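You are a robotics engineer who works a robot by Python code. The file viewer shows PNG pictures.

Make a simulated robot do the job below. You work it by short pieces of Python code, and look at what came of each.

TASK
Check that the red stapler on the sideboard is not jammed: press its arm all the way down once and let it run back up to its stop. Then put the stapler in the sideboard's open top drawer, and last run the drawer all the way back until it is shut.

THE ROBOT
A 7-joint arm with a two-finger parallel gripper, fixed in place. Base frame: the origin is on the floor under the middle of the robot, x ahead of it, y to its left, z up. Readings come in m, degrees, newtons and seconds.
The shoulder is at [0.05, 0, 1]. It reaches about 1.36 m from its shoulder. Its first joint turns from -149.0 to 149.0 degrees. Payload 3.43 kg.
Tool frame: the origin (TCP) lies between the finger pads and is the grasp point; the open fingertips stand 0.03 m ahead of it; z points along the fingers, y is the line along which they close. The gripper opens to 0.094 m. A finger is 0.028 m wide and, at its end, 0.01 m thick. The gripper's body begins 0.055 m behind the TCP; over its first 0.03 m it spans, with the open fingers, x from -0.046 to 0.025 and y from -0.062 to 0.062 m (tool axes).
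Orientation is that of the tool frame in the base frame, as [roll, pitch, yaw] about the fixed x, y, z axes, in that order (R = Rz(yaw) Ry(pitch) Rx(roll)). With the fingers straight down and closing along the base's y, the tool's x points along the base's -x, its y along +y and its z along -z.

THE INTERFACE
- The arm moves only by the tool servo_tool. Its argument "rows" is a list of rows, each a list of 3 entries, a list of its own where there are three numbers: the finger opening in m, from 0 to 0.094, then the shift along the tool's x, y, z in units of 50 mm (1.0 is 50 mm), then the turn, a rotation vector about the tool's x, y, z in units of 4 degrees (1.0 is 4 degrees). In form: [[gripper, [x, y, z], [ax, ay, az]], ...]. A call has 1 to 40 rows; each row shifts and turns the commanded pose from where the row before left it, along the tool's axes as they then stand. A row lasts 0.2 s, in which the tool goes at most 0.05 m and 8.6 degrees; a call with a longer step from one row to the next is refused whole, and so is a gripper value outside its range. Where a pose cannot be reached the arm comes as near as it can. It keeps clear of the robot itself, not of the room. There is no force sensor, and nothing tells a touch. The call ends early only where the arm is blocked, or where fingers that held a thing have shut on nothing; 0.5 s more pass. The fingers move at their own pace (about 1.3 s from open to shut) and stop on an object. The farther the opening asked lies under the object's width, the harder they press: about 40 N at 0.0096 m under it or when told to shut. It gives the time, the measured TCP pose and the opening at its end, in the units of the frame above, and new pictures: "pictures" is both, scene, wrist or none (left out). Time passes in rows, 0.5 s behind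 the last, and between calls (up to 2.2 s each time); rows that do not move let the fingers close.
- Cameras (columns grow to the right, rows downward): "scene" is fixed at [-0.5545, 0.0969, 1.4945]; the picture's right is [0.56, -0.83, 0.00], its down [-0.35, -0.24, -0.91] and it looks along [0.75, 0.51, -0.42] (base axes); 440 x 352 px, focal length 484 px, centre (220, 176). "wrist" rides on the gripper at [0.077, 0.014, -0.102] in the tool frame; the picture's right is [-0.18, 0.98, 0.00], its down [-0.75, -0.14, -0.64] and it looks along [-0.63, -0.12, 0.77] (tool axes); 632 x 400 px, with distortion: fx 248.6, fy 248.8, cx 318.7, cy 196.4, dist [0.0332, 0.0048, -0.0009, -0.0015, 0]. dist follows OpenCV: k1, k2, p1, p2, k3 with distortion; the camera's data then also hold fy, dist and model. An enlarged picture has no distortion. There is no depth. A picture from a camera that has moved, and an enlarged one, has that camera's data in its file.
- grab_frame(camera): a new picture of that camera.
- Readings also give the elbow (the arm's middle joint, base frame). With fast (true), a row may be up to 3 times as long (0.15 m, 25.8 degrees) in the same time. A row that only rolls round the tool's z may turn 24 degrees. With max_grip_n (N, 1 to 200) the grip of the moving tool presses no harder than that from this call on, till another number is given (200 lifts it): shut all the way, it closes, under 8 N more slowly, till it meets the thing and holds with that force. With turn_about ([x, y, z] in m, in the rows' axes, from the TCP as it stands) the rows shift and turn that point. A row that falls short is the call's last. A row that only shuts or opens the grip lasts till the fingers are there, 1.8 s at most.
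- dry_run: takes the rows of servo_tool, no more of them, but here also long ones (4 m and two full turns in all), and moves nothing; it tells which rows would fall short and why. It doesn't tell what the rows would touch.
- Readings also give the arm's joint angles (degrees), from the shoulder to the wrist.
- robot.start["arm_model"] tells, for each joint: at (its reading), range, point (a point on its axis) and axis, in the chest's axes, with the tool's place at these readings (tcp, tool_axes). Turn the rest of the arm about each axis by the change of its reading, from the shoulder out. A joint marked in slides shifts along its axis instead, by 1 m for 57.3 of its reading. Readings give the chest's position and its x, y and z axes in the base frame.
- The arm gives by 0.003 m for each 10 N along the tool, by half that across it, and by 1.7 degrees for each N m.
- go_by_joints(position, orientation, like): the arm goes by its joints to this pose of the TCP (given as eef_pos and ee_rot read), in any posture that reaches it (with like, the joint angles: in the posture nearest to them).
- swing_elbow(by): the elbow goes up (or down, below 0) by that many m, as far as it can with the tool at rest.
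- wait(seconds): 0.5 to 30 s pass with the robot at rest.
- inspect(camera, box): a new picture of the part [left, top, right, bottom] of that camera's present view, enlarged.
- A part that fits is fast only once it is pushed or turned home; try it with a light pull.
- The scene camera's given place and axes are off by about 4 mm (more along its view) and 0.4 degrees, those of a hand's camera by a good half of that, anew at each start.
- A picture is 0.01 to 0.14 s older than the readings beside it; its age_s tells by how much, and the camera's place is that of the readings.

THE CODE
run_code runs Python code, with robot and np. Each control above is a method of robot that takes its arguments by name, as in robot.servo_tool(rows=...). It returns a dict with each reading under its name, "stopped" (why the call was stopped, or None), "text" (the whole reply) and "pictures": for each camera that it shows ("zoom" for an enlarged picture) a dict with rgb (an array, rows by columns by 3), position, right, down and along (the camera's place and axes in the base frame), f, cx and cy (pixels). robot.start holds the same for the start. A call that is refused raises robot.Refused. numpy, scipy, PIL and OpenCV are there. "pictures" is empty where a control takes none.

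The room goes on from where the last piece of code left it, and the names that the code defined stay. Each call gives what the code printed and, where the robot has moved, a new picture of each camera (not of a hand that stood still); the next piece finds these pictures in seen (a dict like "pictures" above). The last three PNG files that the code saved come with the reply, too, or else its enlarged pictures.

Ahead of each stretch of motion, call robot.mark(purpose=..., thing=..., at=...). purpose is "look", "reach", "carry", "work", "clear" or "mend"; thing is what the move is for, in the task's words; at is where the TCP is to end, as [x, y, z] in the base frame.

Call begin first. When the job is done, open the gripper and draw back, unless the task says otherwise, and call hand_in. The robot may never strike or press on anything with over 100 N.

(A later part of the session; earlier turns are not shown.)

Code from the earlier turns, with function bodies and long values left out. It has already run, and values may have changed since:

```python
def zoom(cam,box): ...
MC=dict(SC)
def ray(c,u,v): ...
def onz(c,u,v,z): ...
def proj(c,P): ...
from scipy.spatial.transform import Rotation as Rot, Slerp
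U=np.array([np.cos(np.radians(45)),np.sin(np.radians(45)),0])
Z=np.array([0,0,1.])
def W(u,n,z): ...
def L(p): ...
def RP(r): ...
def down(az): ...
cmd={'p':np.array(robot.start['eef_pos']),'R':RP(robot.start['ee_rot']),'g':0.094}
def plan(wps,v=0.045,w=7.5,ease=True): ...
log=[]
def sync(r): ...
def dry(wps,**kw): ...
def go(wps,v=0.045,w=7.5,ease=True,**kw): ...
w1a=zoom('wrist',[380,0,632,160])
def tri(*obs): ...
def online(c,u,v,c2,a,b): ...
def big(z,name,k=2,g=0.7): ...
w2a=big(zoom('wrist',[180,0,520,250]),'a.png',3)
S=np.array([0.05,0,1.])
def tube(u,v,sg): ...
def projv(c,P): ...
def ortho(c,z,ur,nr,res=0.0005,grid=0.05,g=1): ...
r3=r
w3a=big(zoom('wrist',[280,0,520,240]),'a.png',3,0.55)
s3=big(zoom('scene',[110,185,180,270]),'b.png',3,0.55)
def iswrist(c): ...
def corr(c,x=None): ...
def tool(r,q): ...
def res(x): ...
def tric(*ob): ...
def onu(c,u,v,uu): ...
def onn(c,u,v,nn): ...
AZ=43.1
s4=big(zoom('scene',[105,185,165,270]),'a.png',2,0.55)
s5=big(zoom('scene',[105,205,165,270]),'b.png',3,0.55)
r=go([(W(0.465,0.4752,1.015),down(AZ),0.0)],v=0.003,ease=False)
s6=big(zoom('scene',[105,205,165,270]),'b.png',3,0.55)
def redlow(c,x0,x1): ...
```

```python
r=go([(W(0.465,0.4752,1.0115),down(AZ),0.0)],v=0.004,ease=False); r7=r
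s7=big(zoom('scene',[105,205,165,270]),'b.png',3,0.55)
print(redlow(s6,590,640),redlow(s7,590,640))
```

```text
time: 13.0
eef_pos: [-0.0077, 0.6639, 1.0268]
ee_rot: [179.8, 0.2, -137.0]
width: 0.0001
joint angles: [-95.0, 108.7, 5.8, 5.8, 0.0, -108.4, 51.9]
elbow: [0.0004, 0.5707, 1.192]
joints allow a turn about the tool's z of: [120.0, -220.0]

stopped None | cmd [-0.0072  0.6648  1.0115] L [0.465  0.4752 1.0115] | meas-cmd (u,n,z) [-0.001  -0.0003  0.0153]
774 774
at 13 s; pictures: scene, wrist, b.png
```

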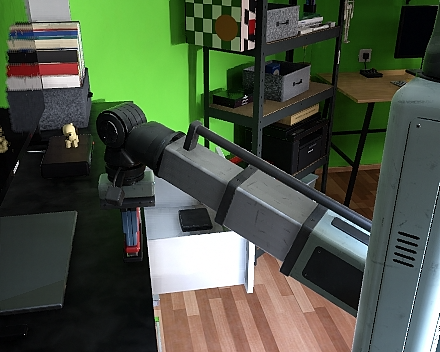

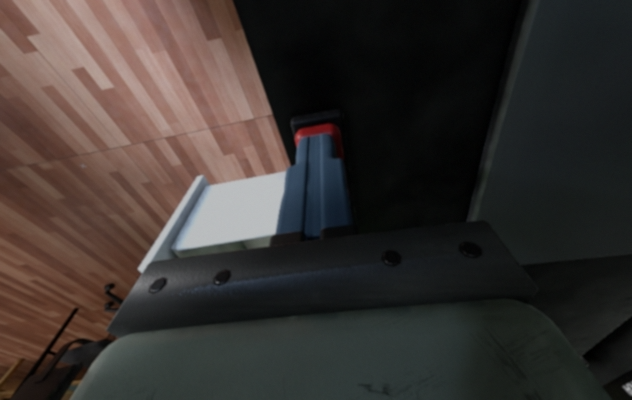

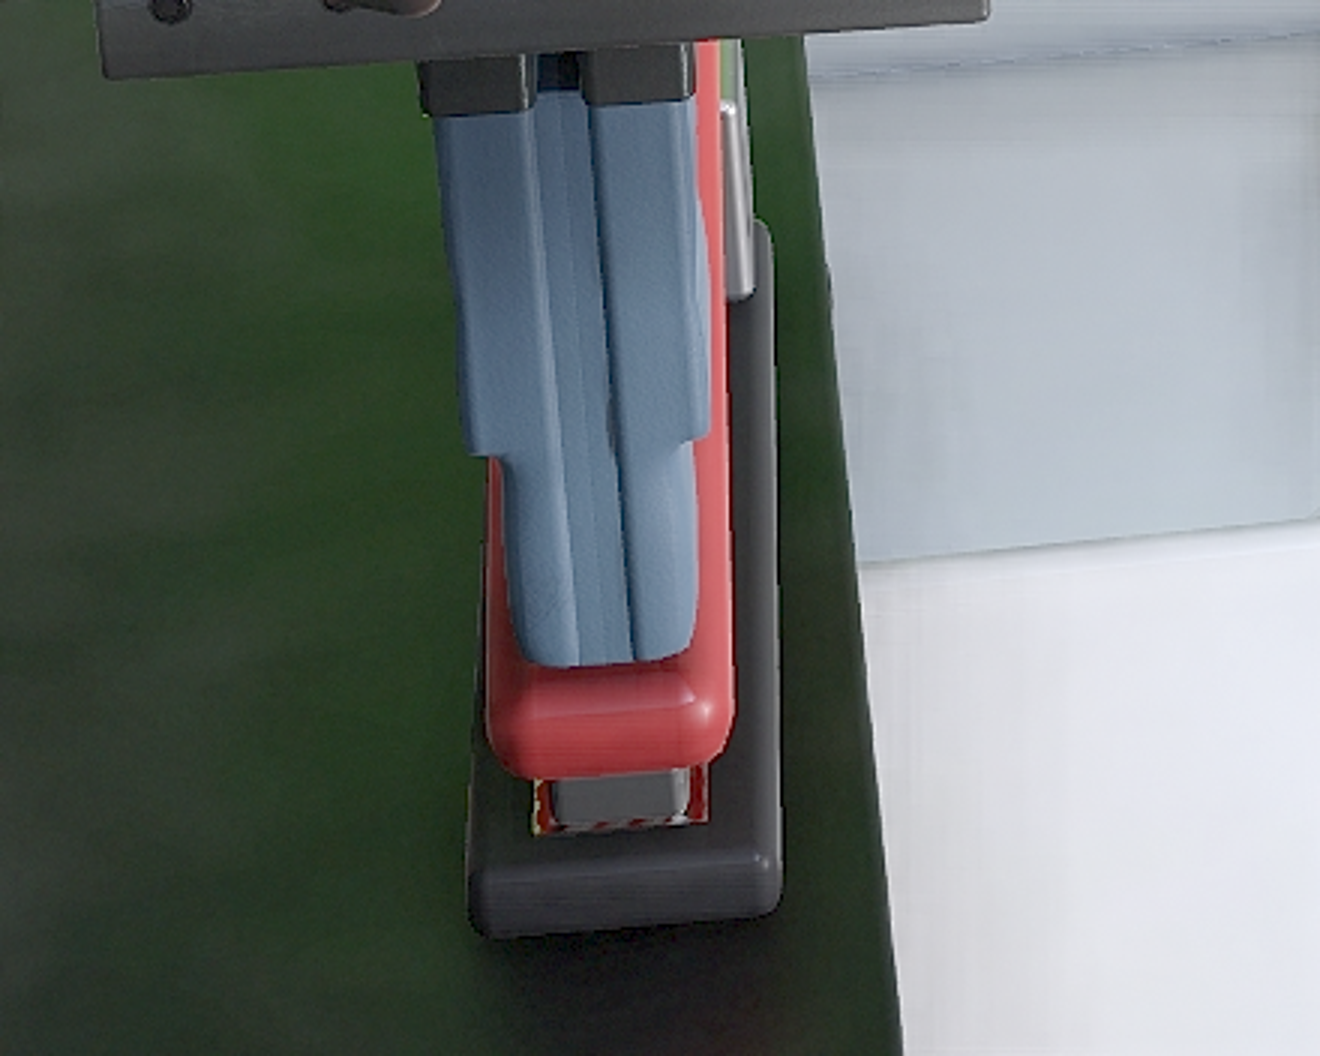

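```python
robot.mark(purpose='clear',thing="red stapler's arm",at=W(0.465,0.4752,1.06).tolist())
r=go([(W(0.465,0.4752,1.060),down(AZ),0.0)],v=0.008)
s8=big(zoom('scene',[105,185,165,270]),'a.png',2,0.55)
print('nose lower edge before/after',redlow(s4,390,420),redlow(s8,390,420))
assert abs(redlow(s4,390,420)-redlow(s8,390,420))<=3
GU,GN=0.530,0.4731
robot.mark(purpose='reach',thing='red stapler',at=W(GU,GN,1.018).tolist())
r=go([(W(GU,GN,1.058),down(AZ),0.055)],v=0.02); r9=r
s9=big(zoom('scene',[105,165,165,270]),'b.png',3,0.55)
w9=big(zoom('wrist',[200,20,430,260]),'c.png',2,0.55)
```

```text
time: 14.9
eef_pos: [-0.0048, 0.6651, 1.0588]
ee_rot: [180.0, -0.4, -137.0]
width: 0.0001
joint angles: [-94.7, 111.2, 6.2, 6.2, 0.3, -111.3, 51.8]
elbow: [0.0063, 0.5725, 1.2232]
joints allow a turn about the tool's z of: [120.0, -220.0]

stopped None | cmd [-0.0072  0.6648  1.06  ] L [0.465  0.4752 1.06  ] | meas-cmd (u,n,z) [ 0.0019 -0.0015 -0.0012]
nose lower edge before/after 462 461
time: 16.2
eef_pos: [0.0415, 0.7105, 1.0582]
ee_rot: [179.8, -0.4, -137.0]
width: 0.0548
joint angles: [-90.5, 109.9, 7.3, 7.3, 0.5, -110.2, 47.7]
elbow: [0.0432, 0.6162, 1.2254]
joints allow a turn about the tool's z of: [120.0, -220.0]

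stopped None | cmd [0.0402 0.7093 1.058 ] L [0.53   0.4731 1.058 ] | meas-cmd (u,n,z) [ 0.0017 -0.      0.0002]
at 16 s; pictures: scene, wrist, a.png, b.png, c.png
```

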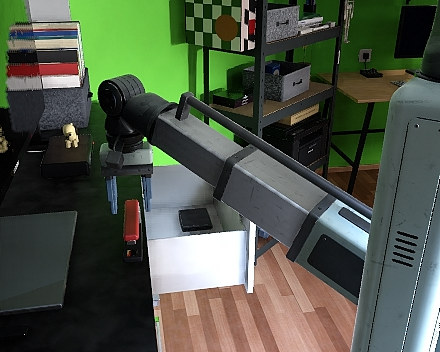

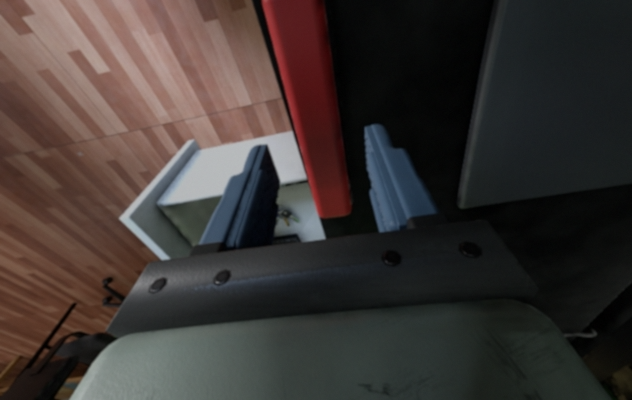

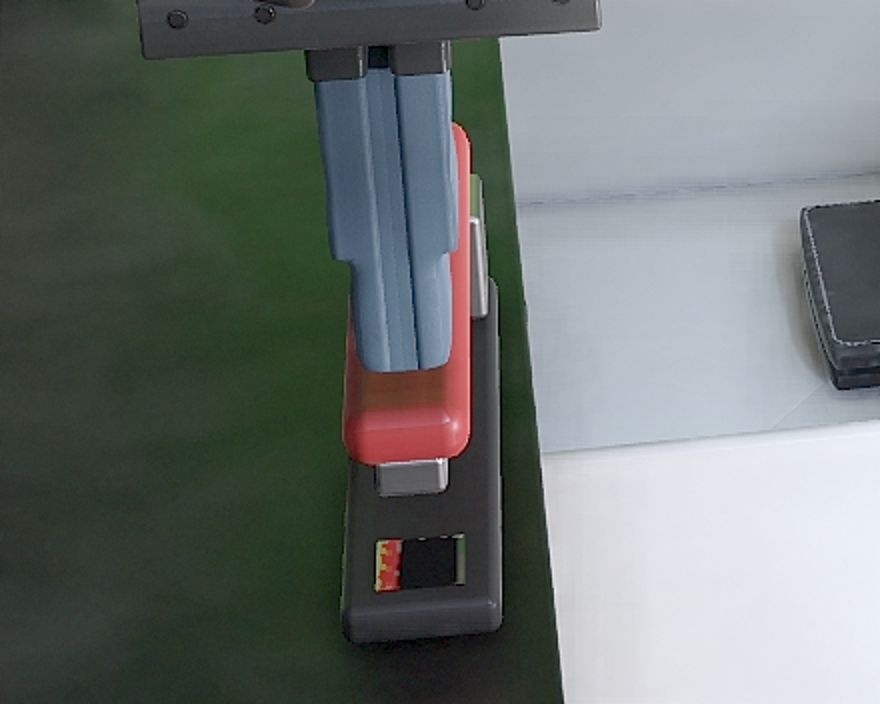

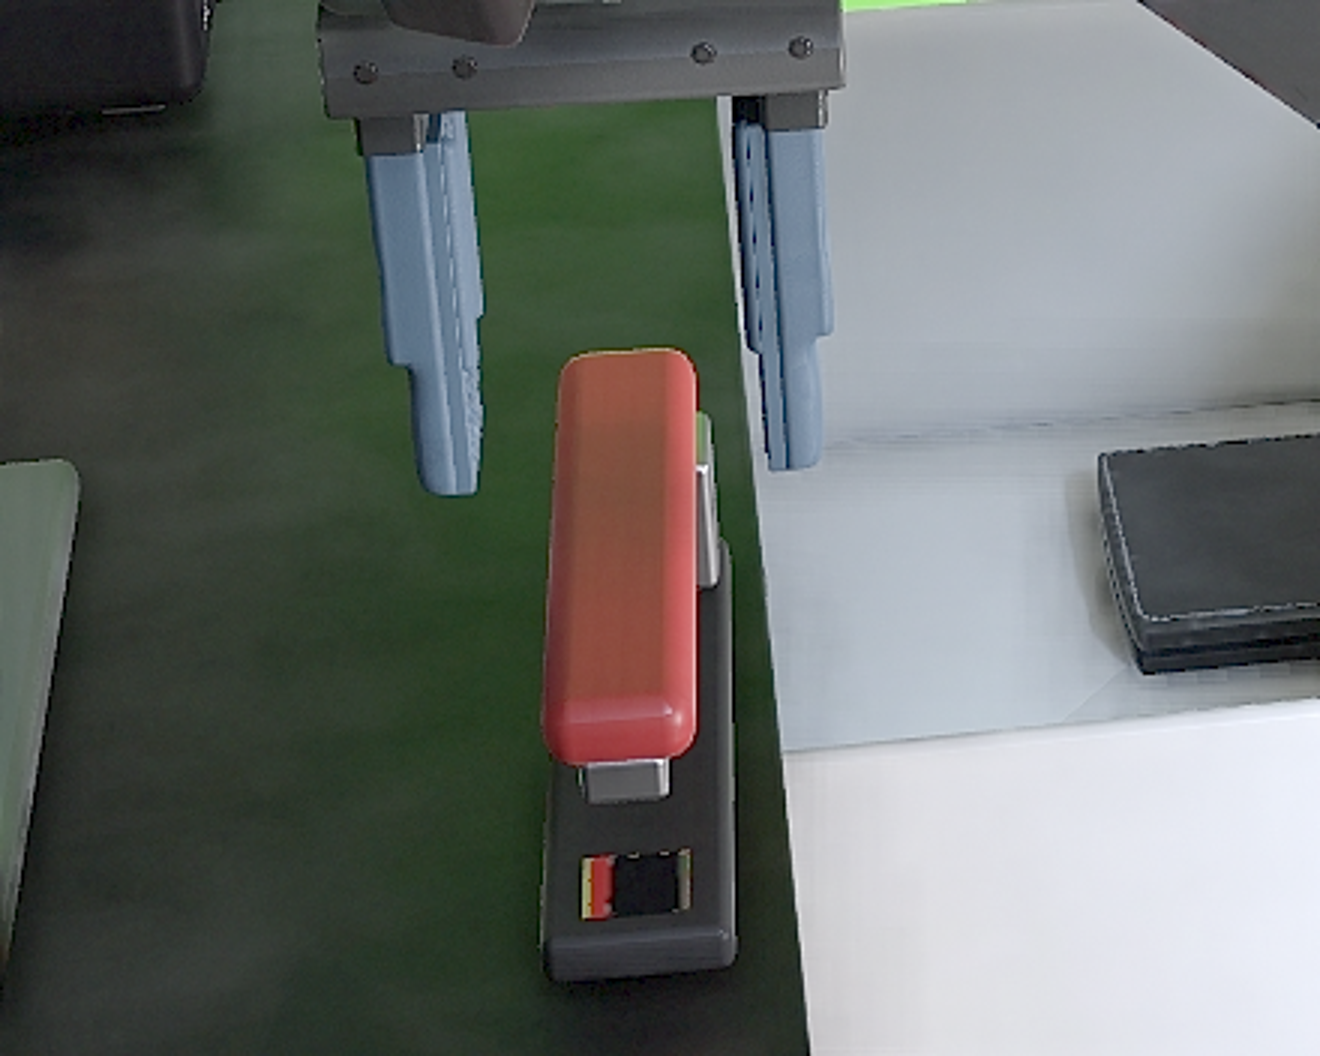

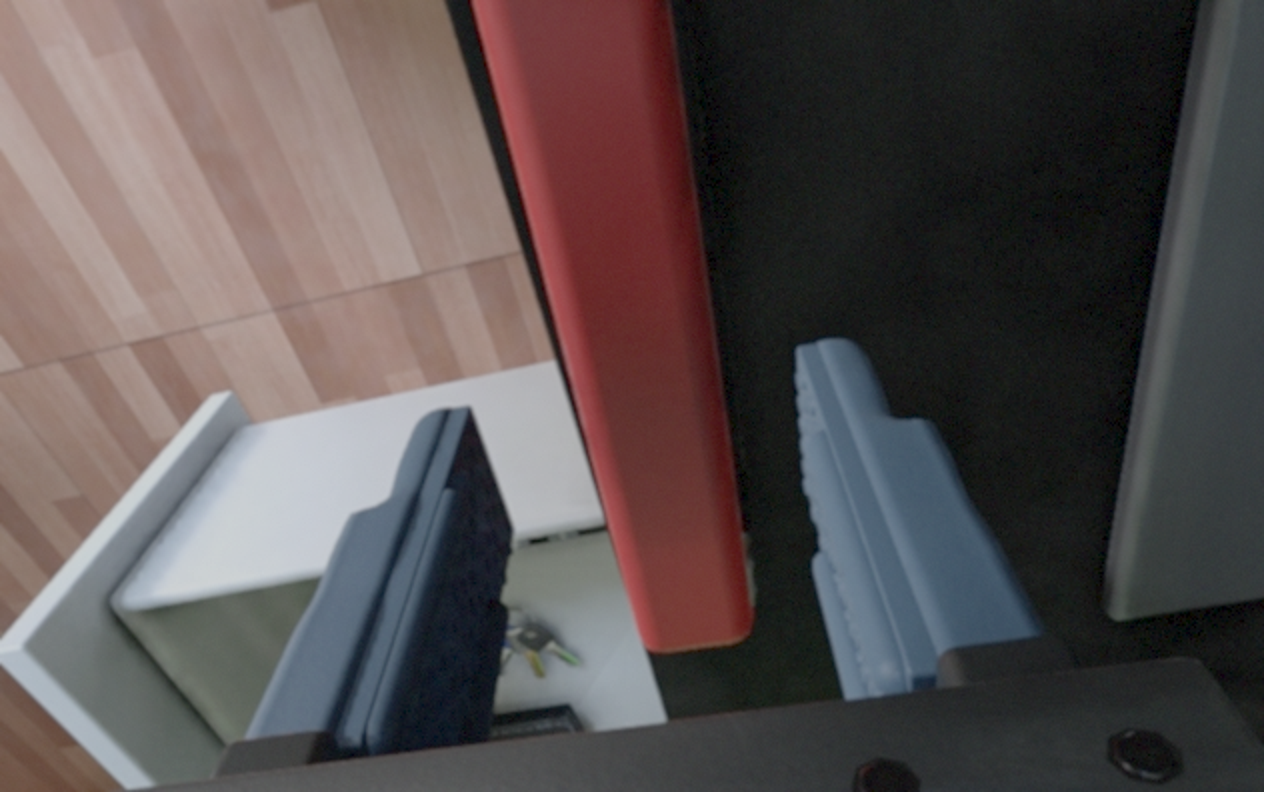

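```python
GZ=1.015
robot.mark(purpose='reach',thing='red stapler',at=W(GU-0.001,GN,GZ).tolist())
r=go([(W(GU-0.001,GN,GZ),down(AZ),0.055)],v=0.014)
r=robot.servo_tool(rows=[[0.0,[0,0,0],[0,0,0]]]); cmd['g']=0.0; print(r['text']); r10=r
s10=big(zoom('scene',[105,165,165,270]),'b.png',2,0.55)
w10=big(zoom('wrist',[200,20,430,260]),'c.png',2,0.55)
```

```text
time: 17.7
eef_pos: [0.0418, 0.7095, 1.0131]
ee_rot: [179.9, -0.6, -137.2]
width: 0.0548
joint angles: [-90.6, 106.7, 6.9, 6.9, 0.4, -107.0, 47.8]
elbow: [0.0452, 0.6157, 1.186]
joints allow a turn about the tool's z of: [120.0, -220.0]

stopped None | cmd [0.0395 0.7086 1.015 ] L [0.529  0.4731 1.015 ] | meas-cmd (u,n,z) [ 0.0022 -0.001  -0.0019]
time: 18.6
eef_pos: [0.0417, 0.7096, 1.0131]
ee_rot: [-180.0, -0.6, -137.0]
width: 0.0319
joint angles: [-90.6, 106.7, 6.9, 6.9, 0.4, -107.0, 47.8]
elbow: [0.0452, 0.6157, 1.186]
joints allow a turn about the tool's z of: [120.0, -220.0]
chest position: [-0.0012, 0.0006, 0.9993]
chest axes: [[1.0, 0.0, 0.0], [0.0, 1.0, 0.0], [0.0, 0.0, 1.0]]
at 19 s; pictures: scene, wrist, b.png, c.png
```

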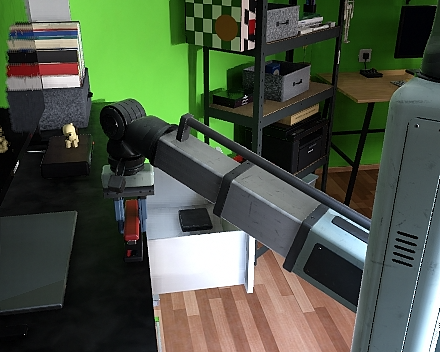

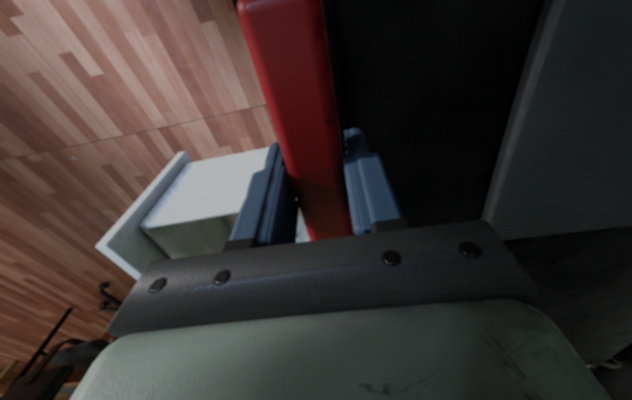

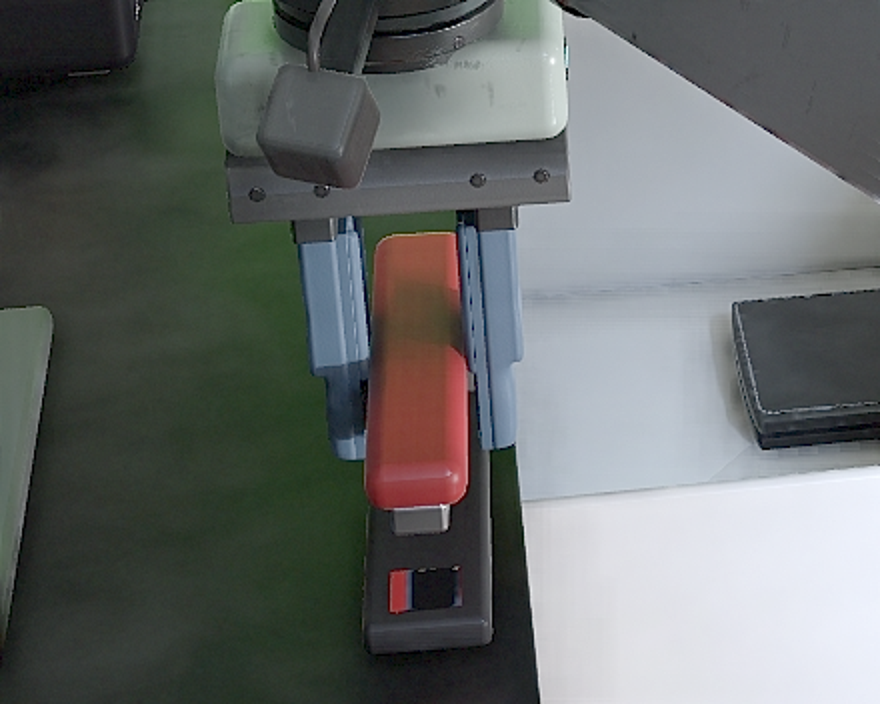

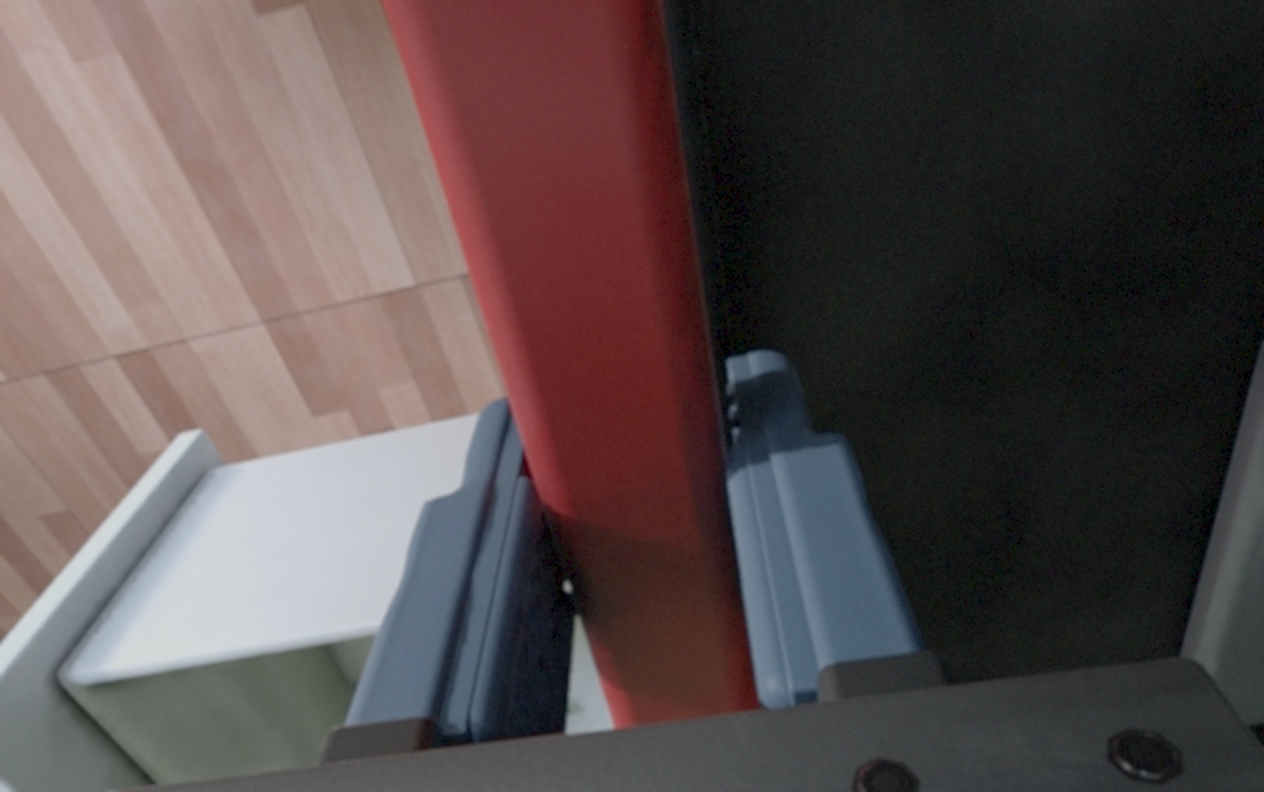

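```python
PU,PN=0.93,0.379
robot.mark(purpose='carry',thing='red stapler',at=W(PU,PN,0.792).tolist())
r=go([(W(GU,GN-0.002,1.045),down(AZ),0.0),(W(GU+0.05,GN-0.03,1.055),down(AZ),0.0),(W(0.80,0.385,1.035),down(45),0.0),(W(0.90,PN,1.0),down(45),0.0),(W(PU,PN,0.93),down(45),0.0)],v=0.035); r11=r
s11=big(zoom('scene',[120,90,260,260]),'b.png',3,0.7)
w11=big(zoom('wrist',[160,0,480,260]),'c.png',2,0.55)
```

```text
time: 22.3
eef_pos: [0.3912, 0.9258, 0.9257]
ee_rot: [180.0, -0.3, -135.2]
width: 0.0316
joint angles: [-69.7, 97.3, 14.2, 14.2, 0.1, -97.4, 24.9]
elbow: [0.3561, 0.8317, 1.111]
joints allow a turn about the tool's z of: [140.0, -190.0]

stopped None | cmd [0.3896 0.9256 0.93  ] L [0.93  0.379 0.93 ] | meas-cmd (u,n,z) [ 0.0013 -0.001  -0.0043]
at 22 s; pictures: scene, wrist, b.png, c.png
```

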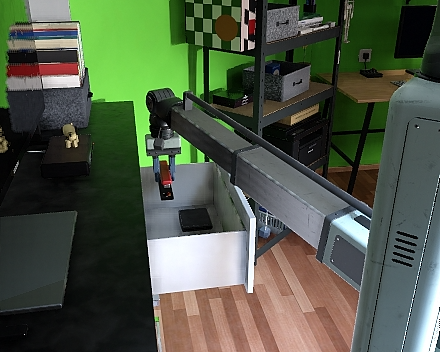

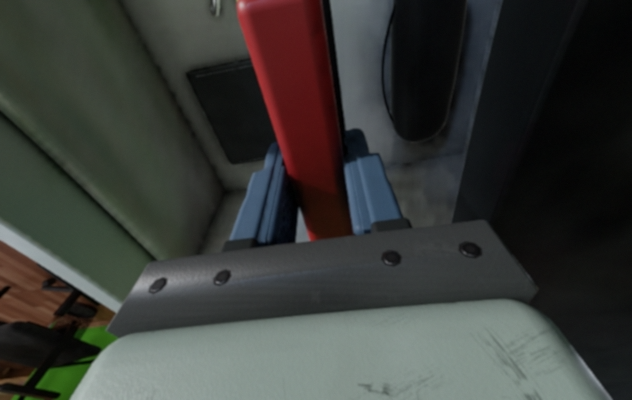

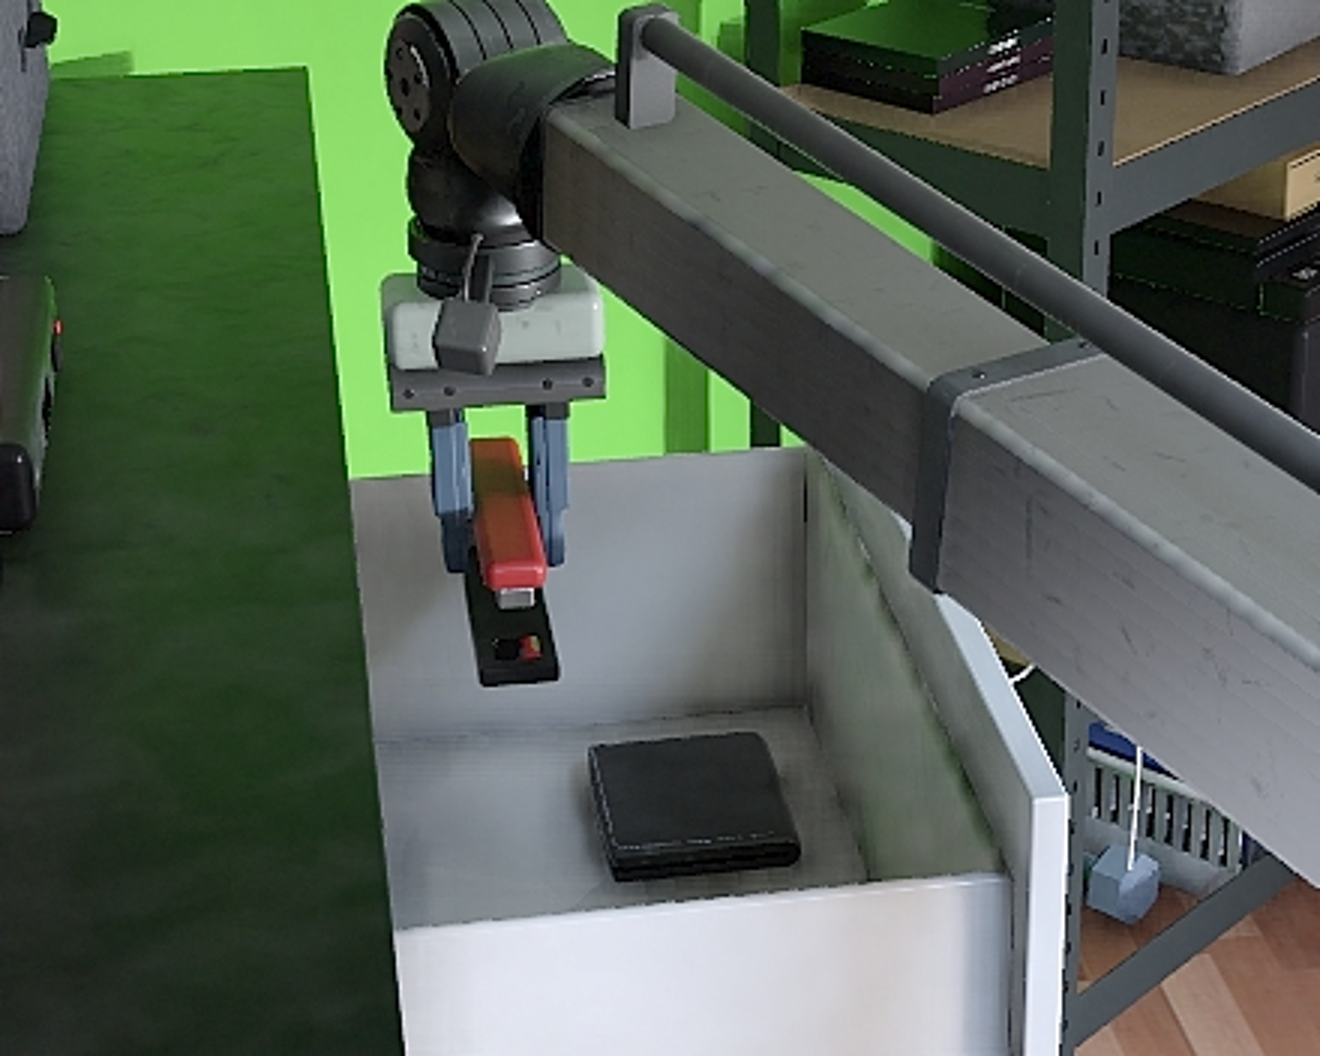

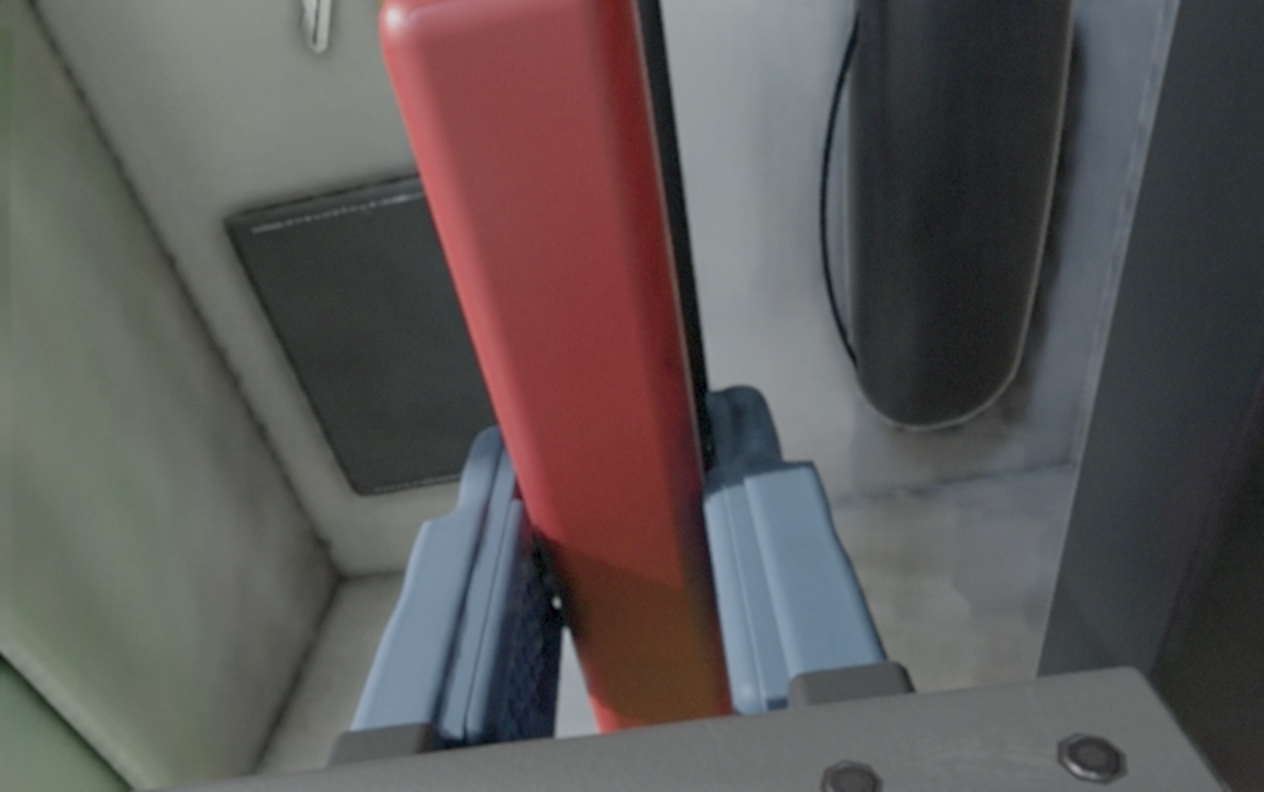

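```python
print('key tip',[ (L(a),b) for a,b in [tric((w11,317,50),(w2a,858,780))]])
print('wallet corner FR',[ (L(a),b) for a,b in [tric((w11,357,493),(w2a,815,1052),(s11,760,733))]])
print('floor corner',[ (L(a),b) for a,b in [tric((w11,342,579),(s11,808,706))]])
print('wallet bottom',onu(s11,620,881,0.899),onu(s11,795,867,0.899))
print('body left',onu(s11,382,285,0.975),onu(s11,392,405,0.906),'wrist left',onu(s11,386,50,0.915))
p=np.array(r11['eef_pos']);R=RP(r11['ee_rot'])
wr=p+R.apply([0,0,-0.2]); a=(wr-S)/np.linalg.norm(wr-S); side=np.cross(Z,a);side/=np.linalg.norm(side); up=np.cross(a,side)
for sd in (0.03,0.035,0.04,0.045):
    out=[]
    for uv in [(938,592),(955,400),(545,245),(548,108)]:
        o,d=ray(corr(s11),*uv); P=o+d*((S+sd*side-o)@side)/(d@side); out.append(((P-S)@a,(P-S)@up))
    print(sd,np.array(out).ravel())
dry([(W(PU,PN,0.792),down(45),0.0)])
```

```text
key tip [(array([0.8592, 0.293 , 0.7329]), [0.0001, 0.0001])]
wallet corner FR [(array([1.0046, 0.2481, 0.7505]), [0.0011, 0.0001, 0.001])]
floor corner [(array([1.0578, 0.2135, 0.7345]), [0.0007, 0.0007])]
wallet bottom [0.899  0.332  0.7369] [0.899  0.2477 0.7354]
body left [0.975  0.4235 1.016 ] [0.906  0.4244 0.9857] wrist left [0.915  0.4173 1.142 ]
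0.03 [ 0.6198 -0.0434  0.6221  0.031   0.8873 -0.0282  0.8881  0.031 ]
0.035 [ 0.6139 -0.0385  0.6161  0.0352  0.879  -0.0235  0.8798  0.0352]
0.04 [ 0.6079 -0.0337  0.6102  0.0394  0.8708 -0.0188  0.8715  0.0394]
0.045 [ 0.602  -0.0289  0.6042  0.0436  0.8625 -0.0141  0.8632  0.0435]
5 every row is in reach
at 22 s; pictures: scene, wrist
```

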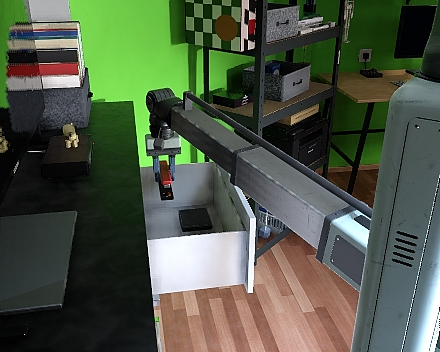

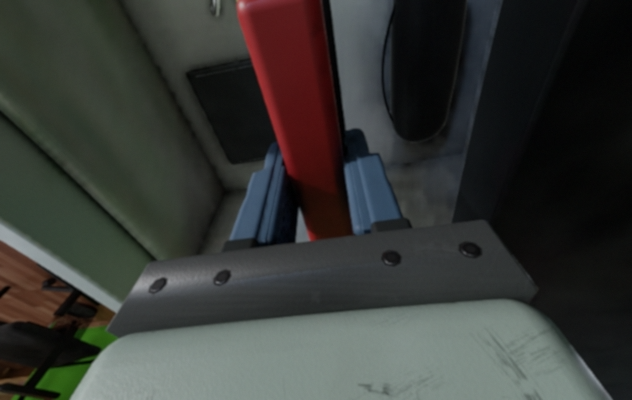

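```python
def go2(segs,**kw):
    """several (wps,v,ease) stretches in one call"""
    keep=dict(cmd); rows=[]
    for wps,v,e in segs:
        a,end=plan(wps,v,7.5,e); rows+=a; cmd['p'],cmd['R'],cmd['g']=end
    t=robot.dry_run(rows=rows)['text']
    if 'would fall short:' in t: cmd.update(keep); raise RuntimeError(t)
    r=robot.servo_tool(rows=rows,**kw); log.append(r)
    print(r['text'].split('chest')[0]); print('stopped',r['stopped'],'| cmd L',L(cmd['p']),'| meas-cmd (u,n,z)',L(np.array(r['eef_pos'])-cmd['p']))
    return r
r=go2([([(W(PU,PN,0.808),down(45),0.0)],0.028,True),([(W(PU,PN,0.7925),down(45),0.0)],0.0055,False)]); r12=r
s12=big(zoom('scene',[120,130,260,290]),'b.png',3,0.7)
w12=big(zoom('wrist',[160,0,480,260]),'c.png',2,0.55)
```

```text
time: 24.4
eef_pos: [0.3896, 0.9253, 0.7908]
ee_rot: [179.9, -0.4, -135.2]
width: 0.0316
joint angles: [-69.8, 89.5, 14.0, 14.0, 0.1, -89.8, 25.0]
elbow: [0.3564, 0.8307, 0.993]
joints allow a turn about the tool's z of: [140.0, -190.0]

stopped None | cmd L [0.93   0.379  0.7925] | meas-cmd (u,n,z) [-0.0002 -0.0002 -0.0017]
at 24 s; pictures: scene, wrist, b.png, c.png
```

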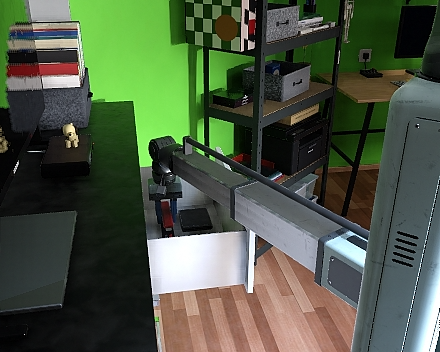

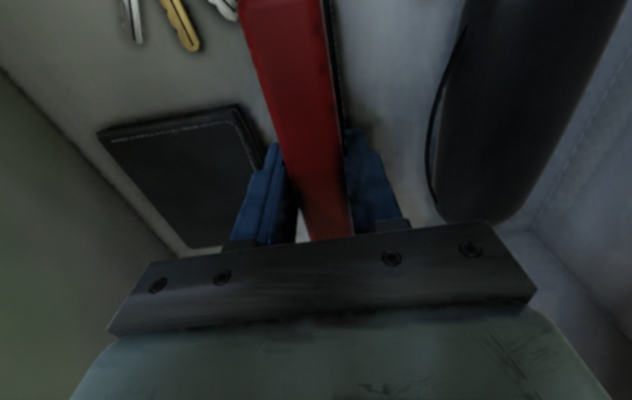

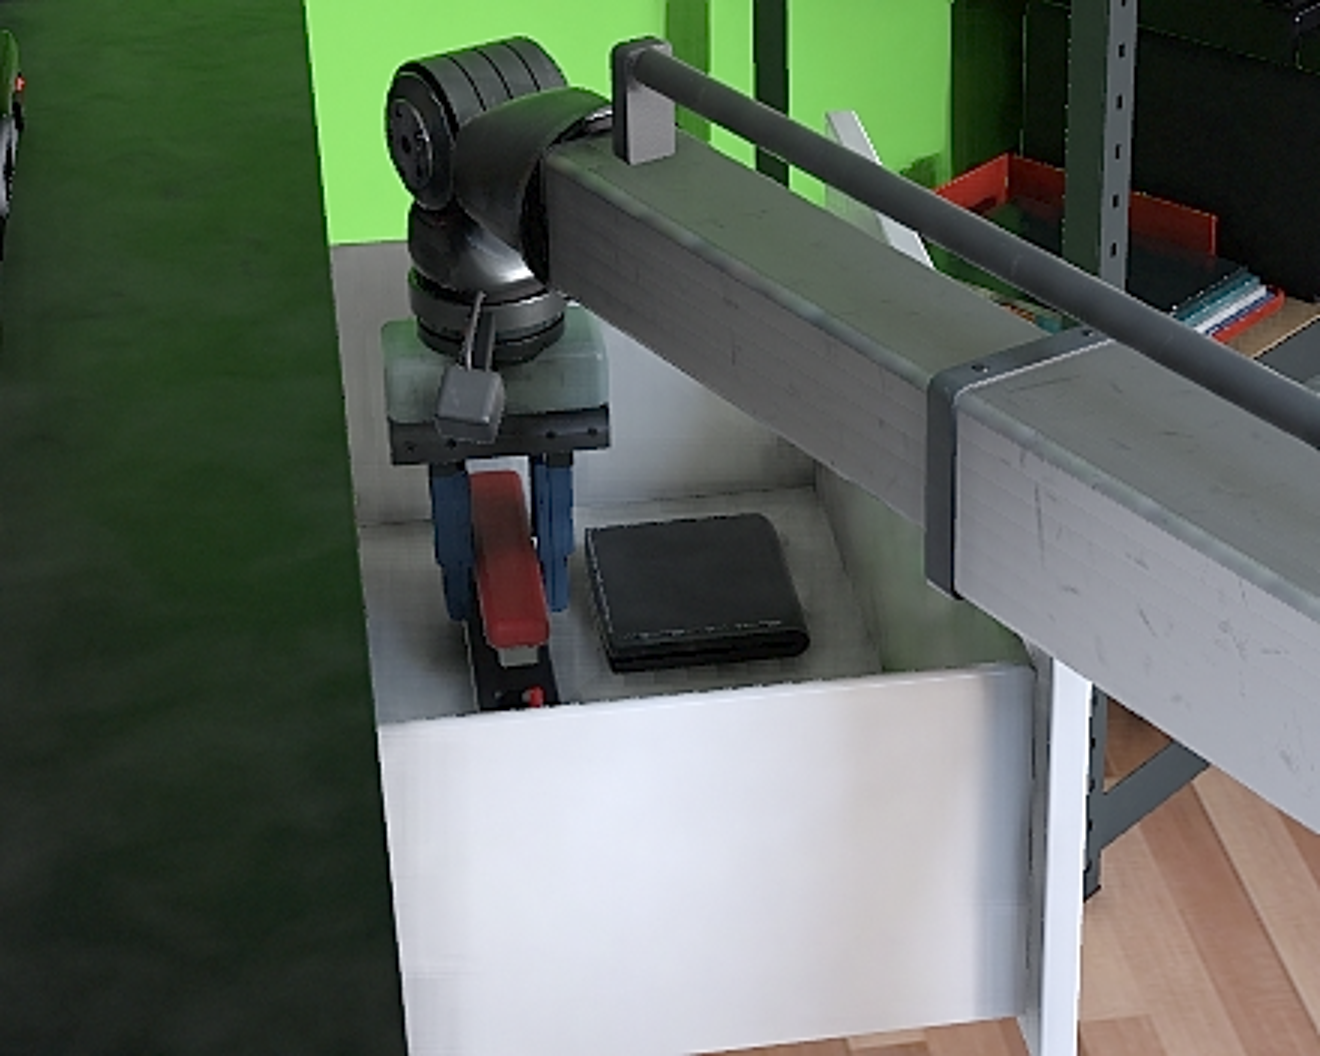

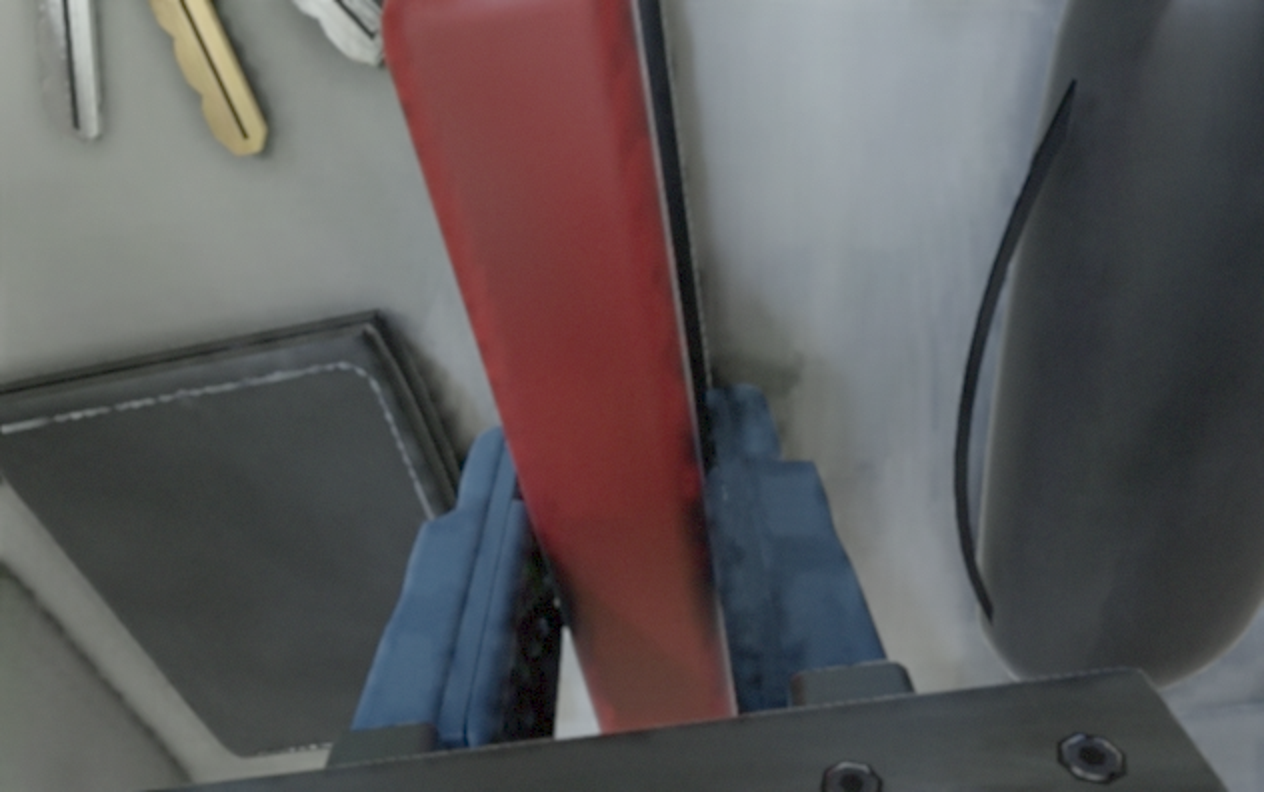

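```python
print('handle post base',onn(w1a,151,15,0.1917),onn(w1a,147,74,0.1917))
zz=onn(w1a,147,74,0.1917)[2]
print('post tip',L(onz(corr(w1a),87,84,zz)),L(onz(corr(w1a),88,32,zz)))
robot.mark(purpose='clear',thing='red stapler',at=W(PU-0.01,PN-0.02,0.93).tolist())
r=robot.servo_tool(rows=[[0.052,[0,0,0],[0,0,0]]]); cmd['g']=0.052; print(r['width'],r['eef_pos'])
r=go([(W(PU,PN,0.85),down(45),0.052),(W(PU-0.015,PN-0.02,0.94),down(45),0.052)],v=0.03); r13=r
s13=big(zoom('scene',[120,130,260,290]),'b.png',3,0.7)
w13=big(zoom('wrist',[160,0,480,260]),'c.png',2,0.55)
```

```text
handle post base [0.7689 0.1917 0.8193] [0.7925 0.1917 0.8209]
post tip [0.7915 0.1628 0.8209] [0.77   0.1624 0.8209]
0.0516 [0.3894, 0.9261, 0.7891]
time: 27.0
eef_pos: [0.395, 0.9001, 0.9354]
ee_rot: [-179.9, -0.3, -135.1]
width: 0.0516
joint angles: [-69.1, 98.0, 13.6, 13.6, 0.1, -98.3, 24.2]
elbow: [0.358, 0.8084, 1.1225]
joints allow a turn about the tool's z of: [140.0, -190.0]

stopped None | cmd [0.3932 0.9009 0.94  ] L [0.915 0.359 0.94 ] | meas-cmd (u,n,z) [ 0.0008 -0.0018 -0.0046]
at 27 s; pictures: scene, wrist, b.png, c.png
```

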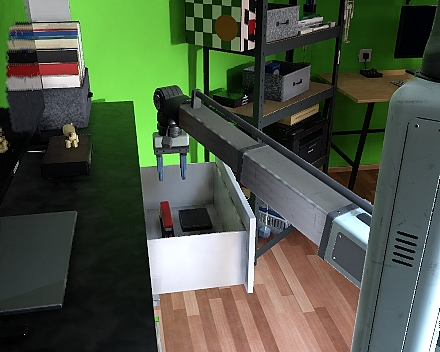

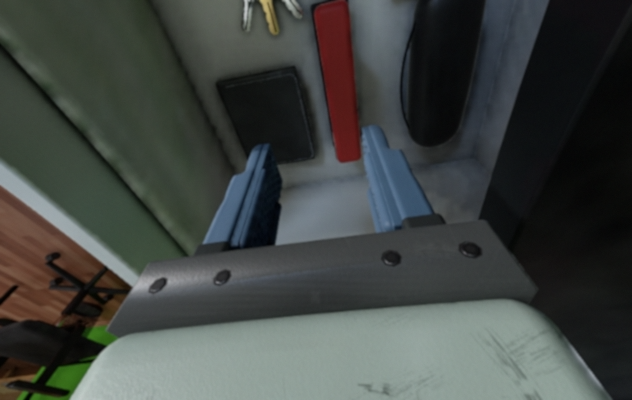

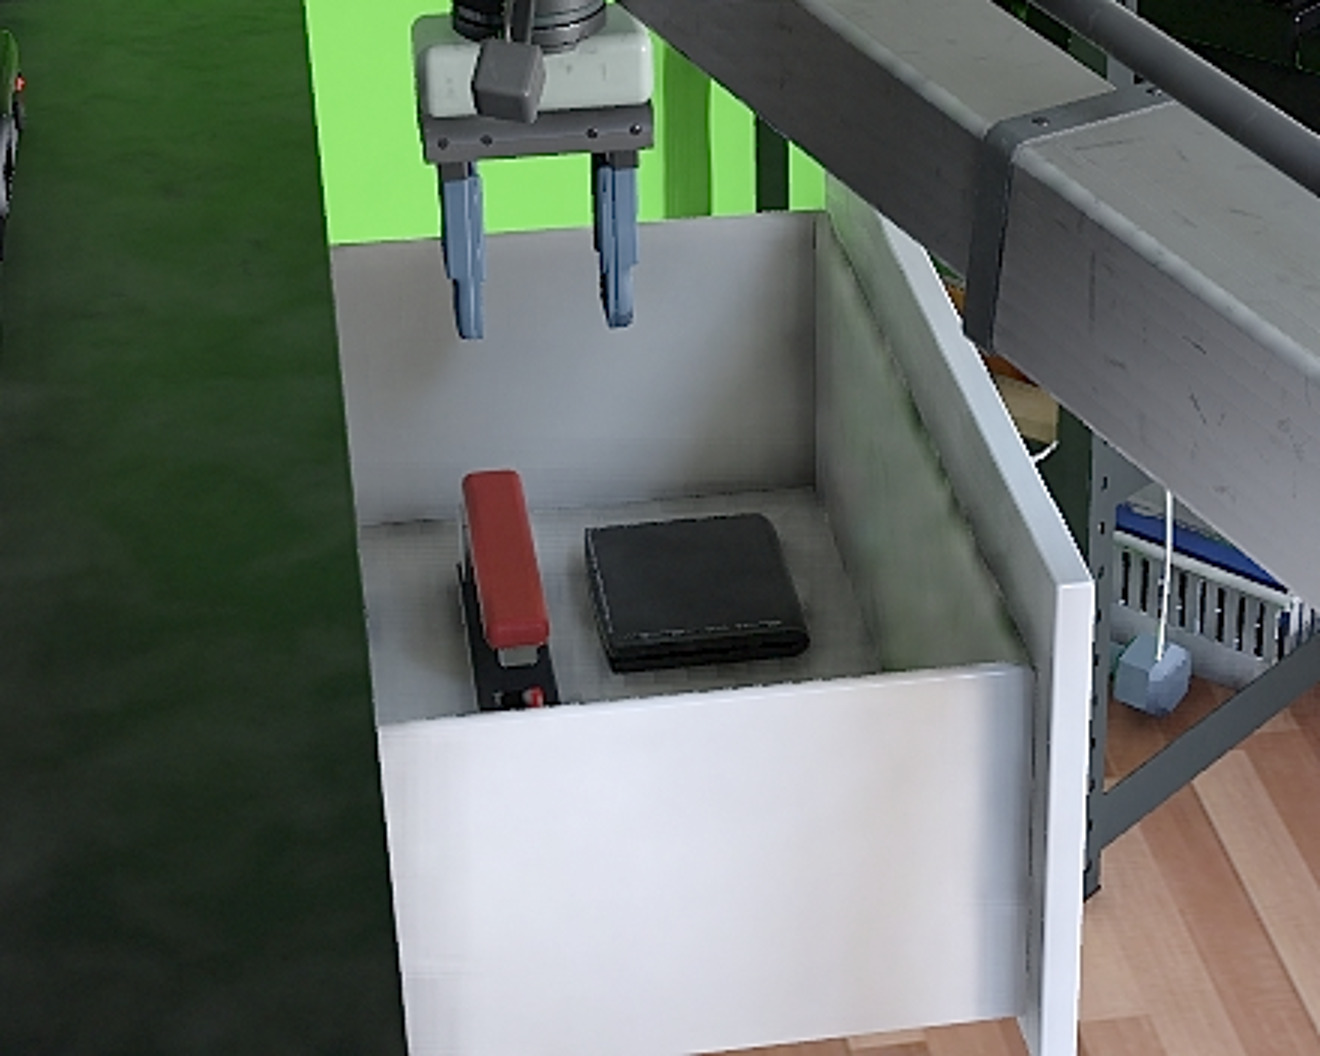

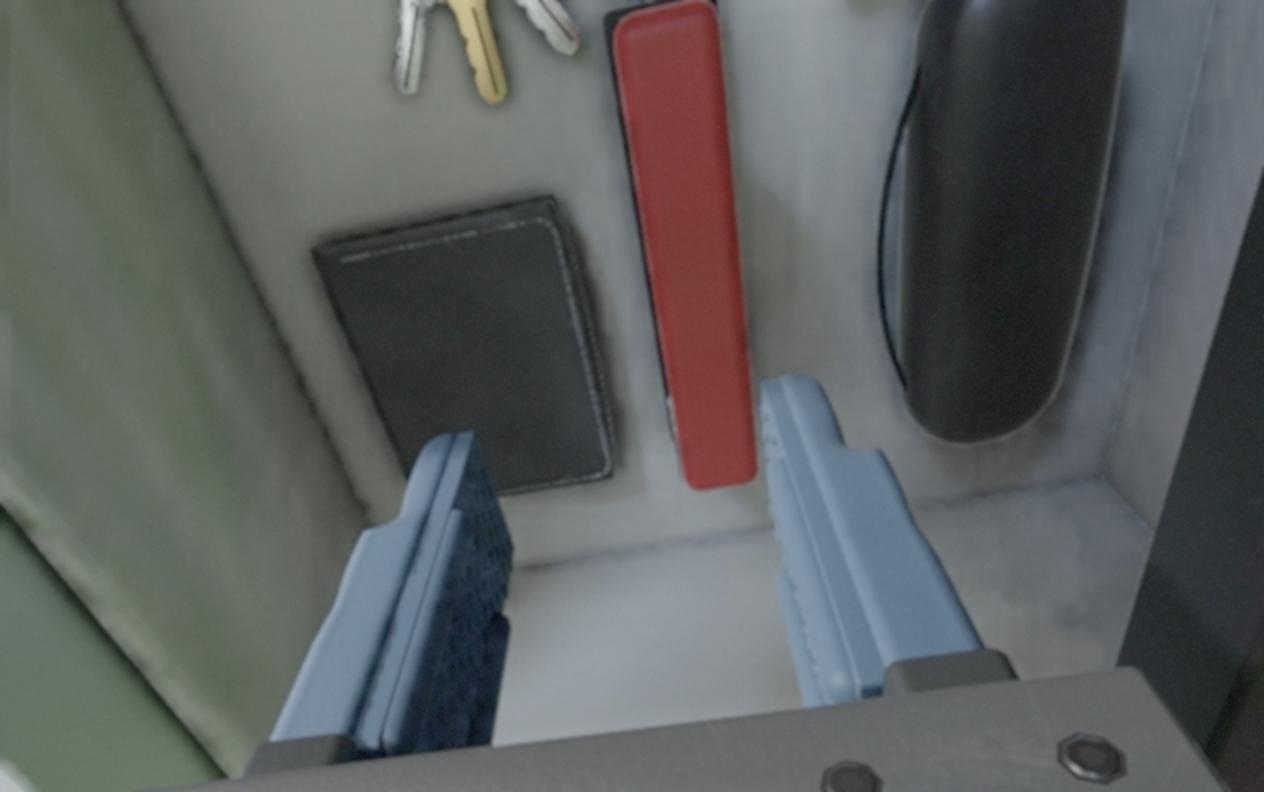

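```python
def tilt(t): return Rot.from_rotvec(np.radians(t)*U)*down(45)
DU=0.857; DZ=0.897
robot.mark(purpose='reach',thing="sideboard's top drawer",at=W(DU,0.15,DZ).tolist())
wps=[(W(0.893,0.30,0.992),tilt(12),0.0),(W(0.868,0.165,0.995),tilt(35),0.0),(W(DU,0.128,0.955),tilt(44),0.0),(W(DU,0.147,DZ),tilt(50),0.0)]
assert dry(wps+[(W(DU,0.435,DZ),tilt(50),0.0)],v=0.035)
r=go(wps,v=0.035); r14=r
s14=big(zoom('scene',[180,110,320,270]),'b.png',2,0.7)
```

```text
20 every row is in reach
time: 29.6
eef_pos: [0.5011, 0.7095, 0.8943]
ee_rot: [129.8, -0.5, -134.9]
width: 0.0002
joint angles: [-47.0, 91.6, 9.3, 9.3, 50.2, -89.8, 2.8]
elbow: [0.5425, 0.5291, 1.0201]
joints allow a turn about the tool's z of: [170.0, -170.0]

stopped None | cmd [0.502  0.7099 0.897 ] L [0.857 0.147 0.897] | meas-cmd (u,n,z) [-0.001   0.0004 -0.0027]
at 30 s; pictures: scene, wrist, b.png
```

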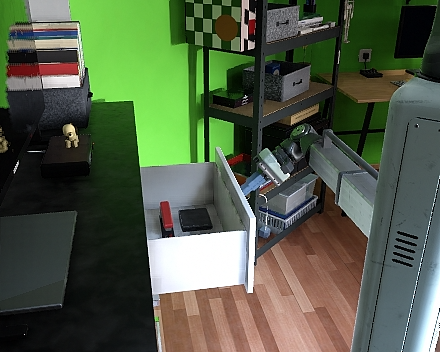

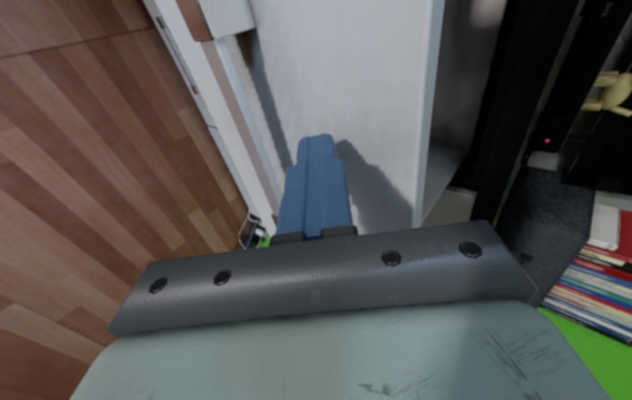

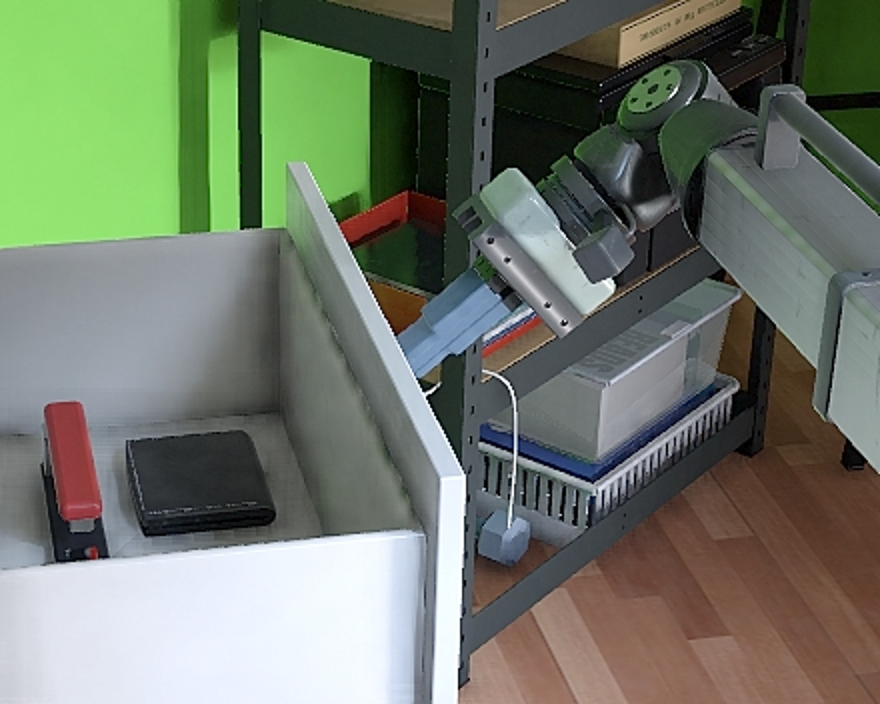

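```python
robot.mark(purpose='work',thing="sideboard's top drawer",at=W(DU,0.423,DZ).tolist())
r=go2([([(W(DU,0.175,DZ),tilt(50),0.0)],0.0075,False),([(W(DU,0.200,DZ),tilt(50),0.0)],0.0125,False),([(W(DU,0.380,DZ),tilt(50),0.0)],0.018,False),([(W(DU,0.407,DZ),tilt(50),0.0)],0.009,False)]); r15=r
s15=big(zoom('scene',[120,130,220,310]),'b.png',3,0.7)
w15=big(zoom('wrist',[280,0,600,260]),'c.png',2,0.55)
```

```text
time: 33.9
eef_pos: [0.3183, 0.8952, 0.8953]
ee_rot: [129.9, -0.5, -135.1]
width: 0.0002
joint angles: [-64.3, 91.5, 10.7, 10.7, 48.3, -76.6, 14.2]
elbow: [0.3841, 0.6989, 1.0198]
joints allow a turn about the tool's z of: [150.0, -180.0]

stopped None | cmd L [0.857 0.407 0.897] | meas-cmd (u,n,z) [ 0.0011  0.0009 -0.0017]
at 34 s; pictures: scene, wrist, b.png, c.png
```

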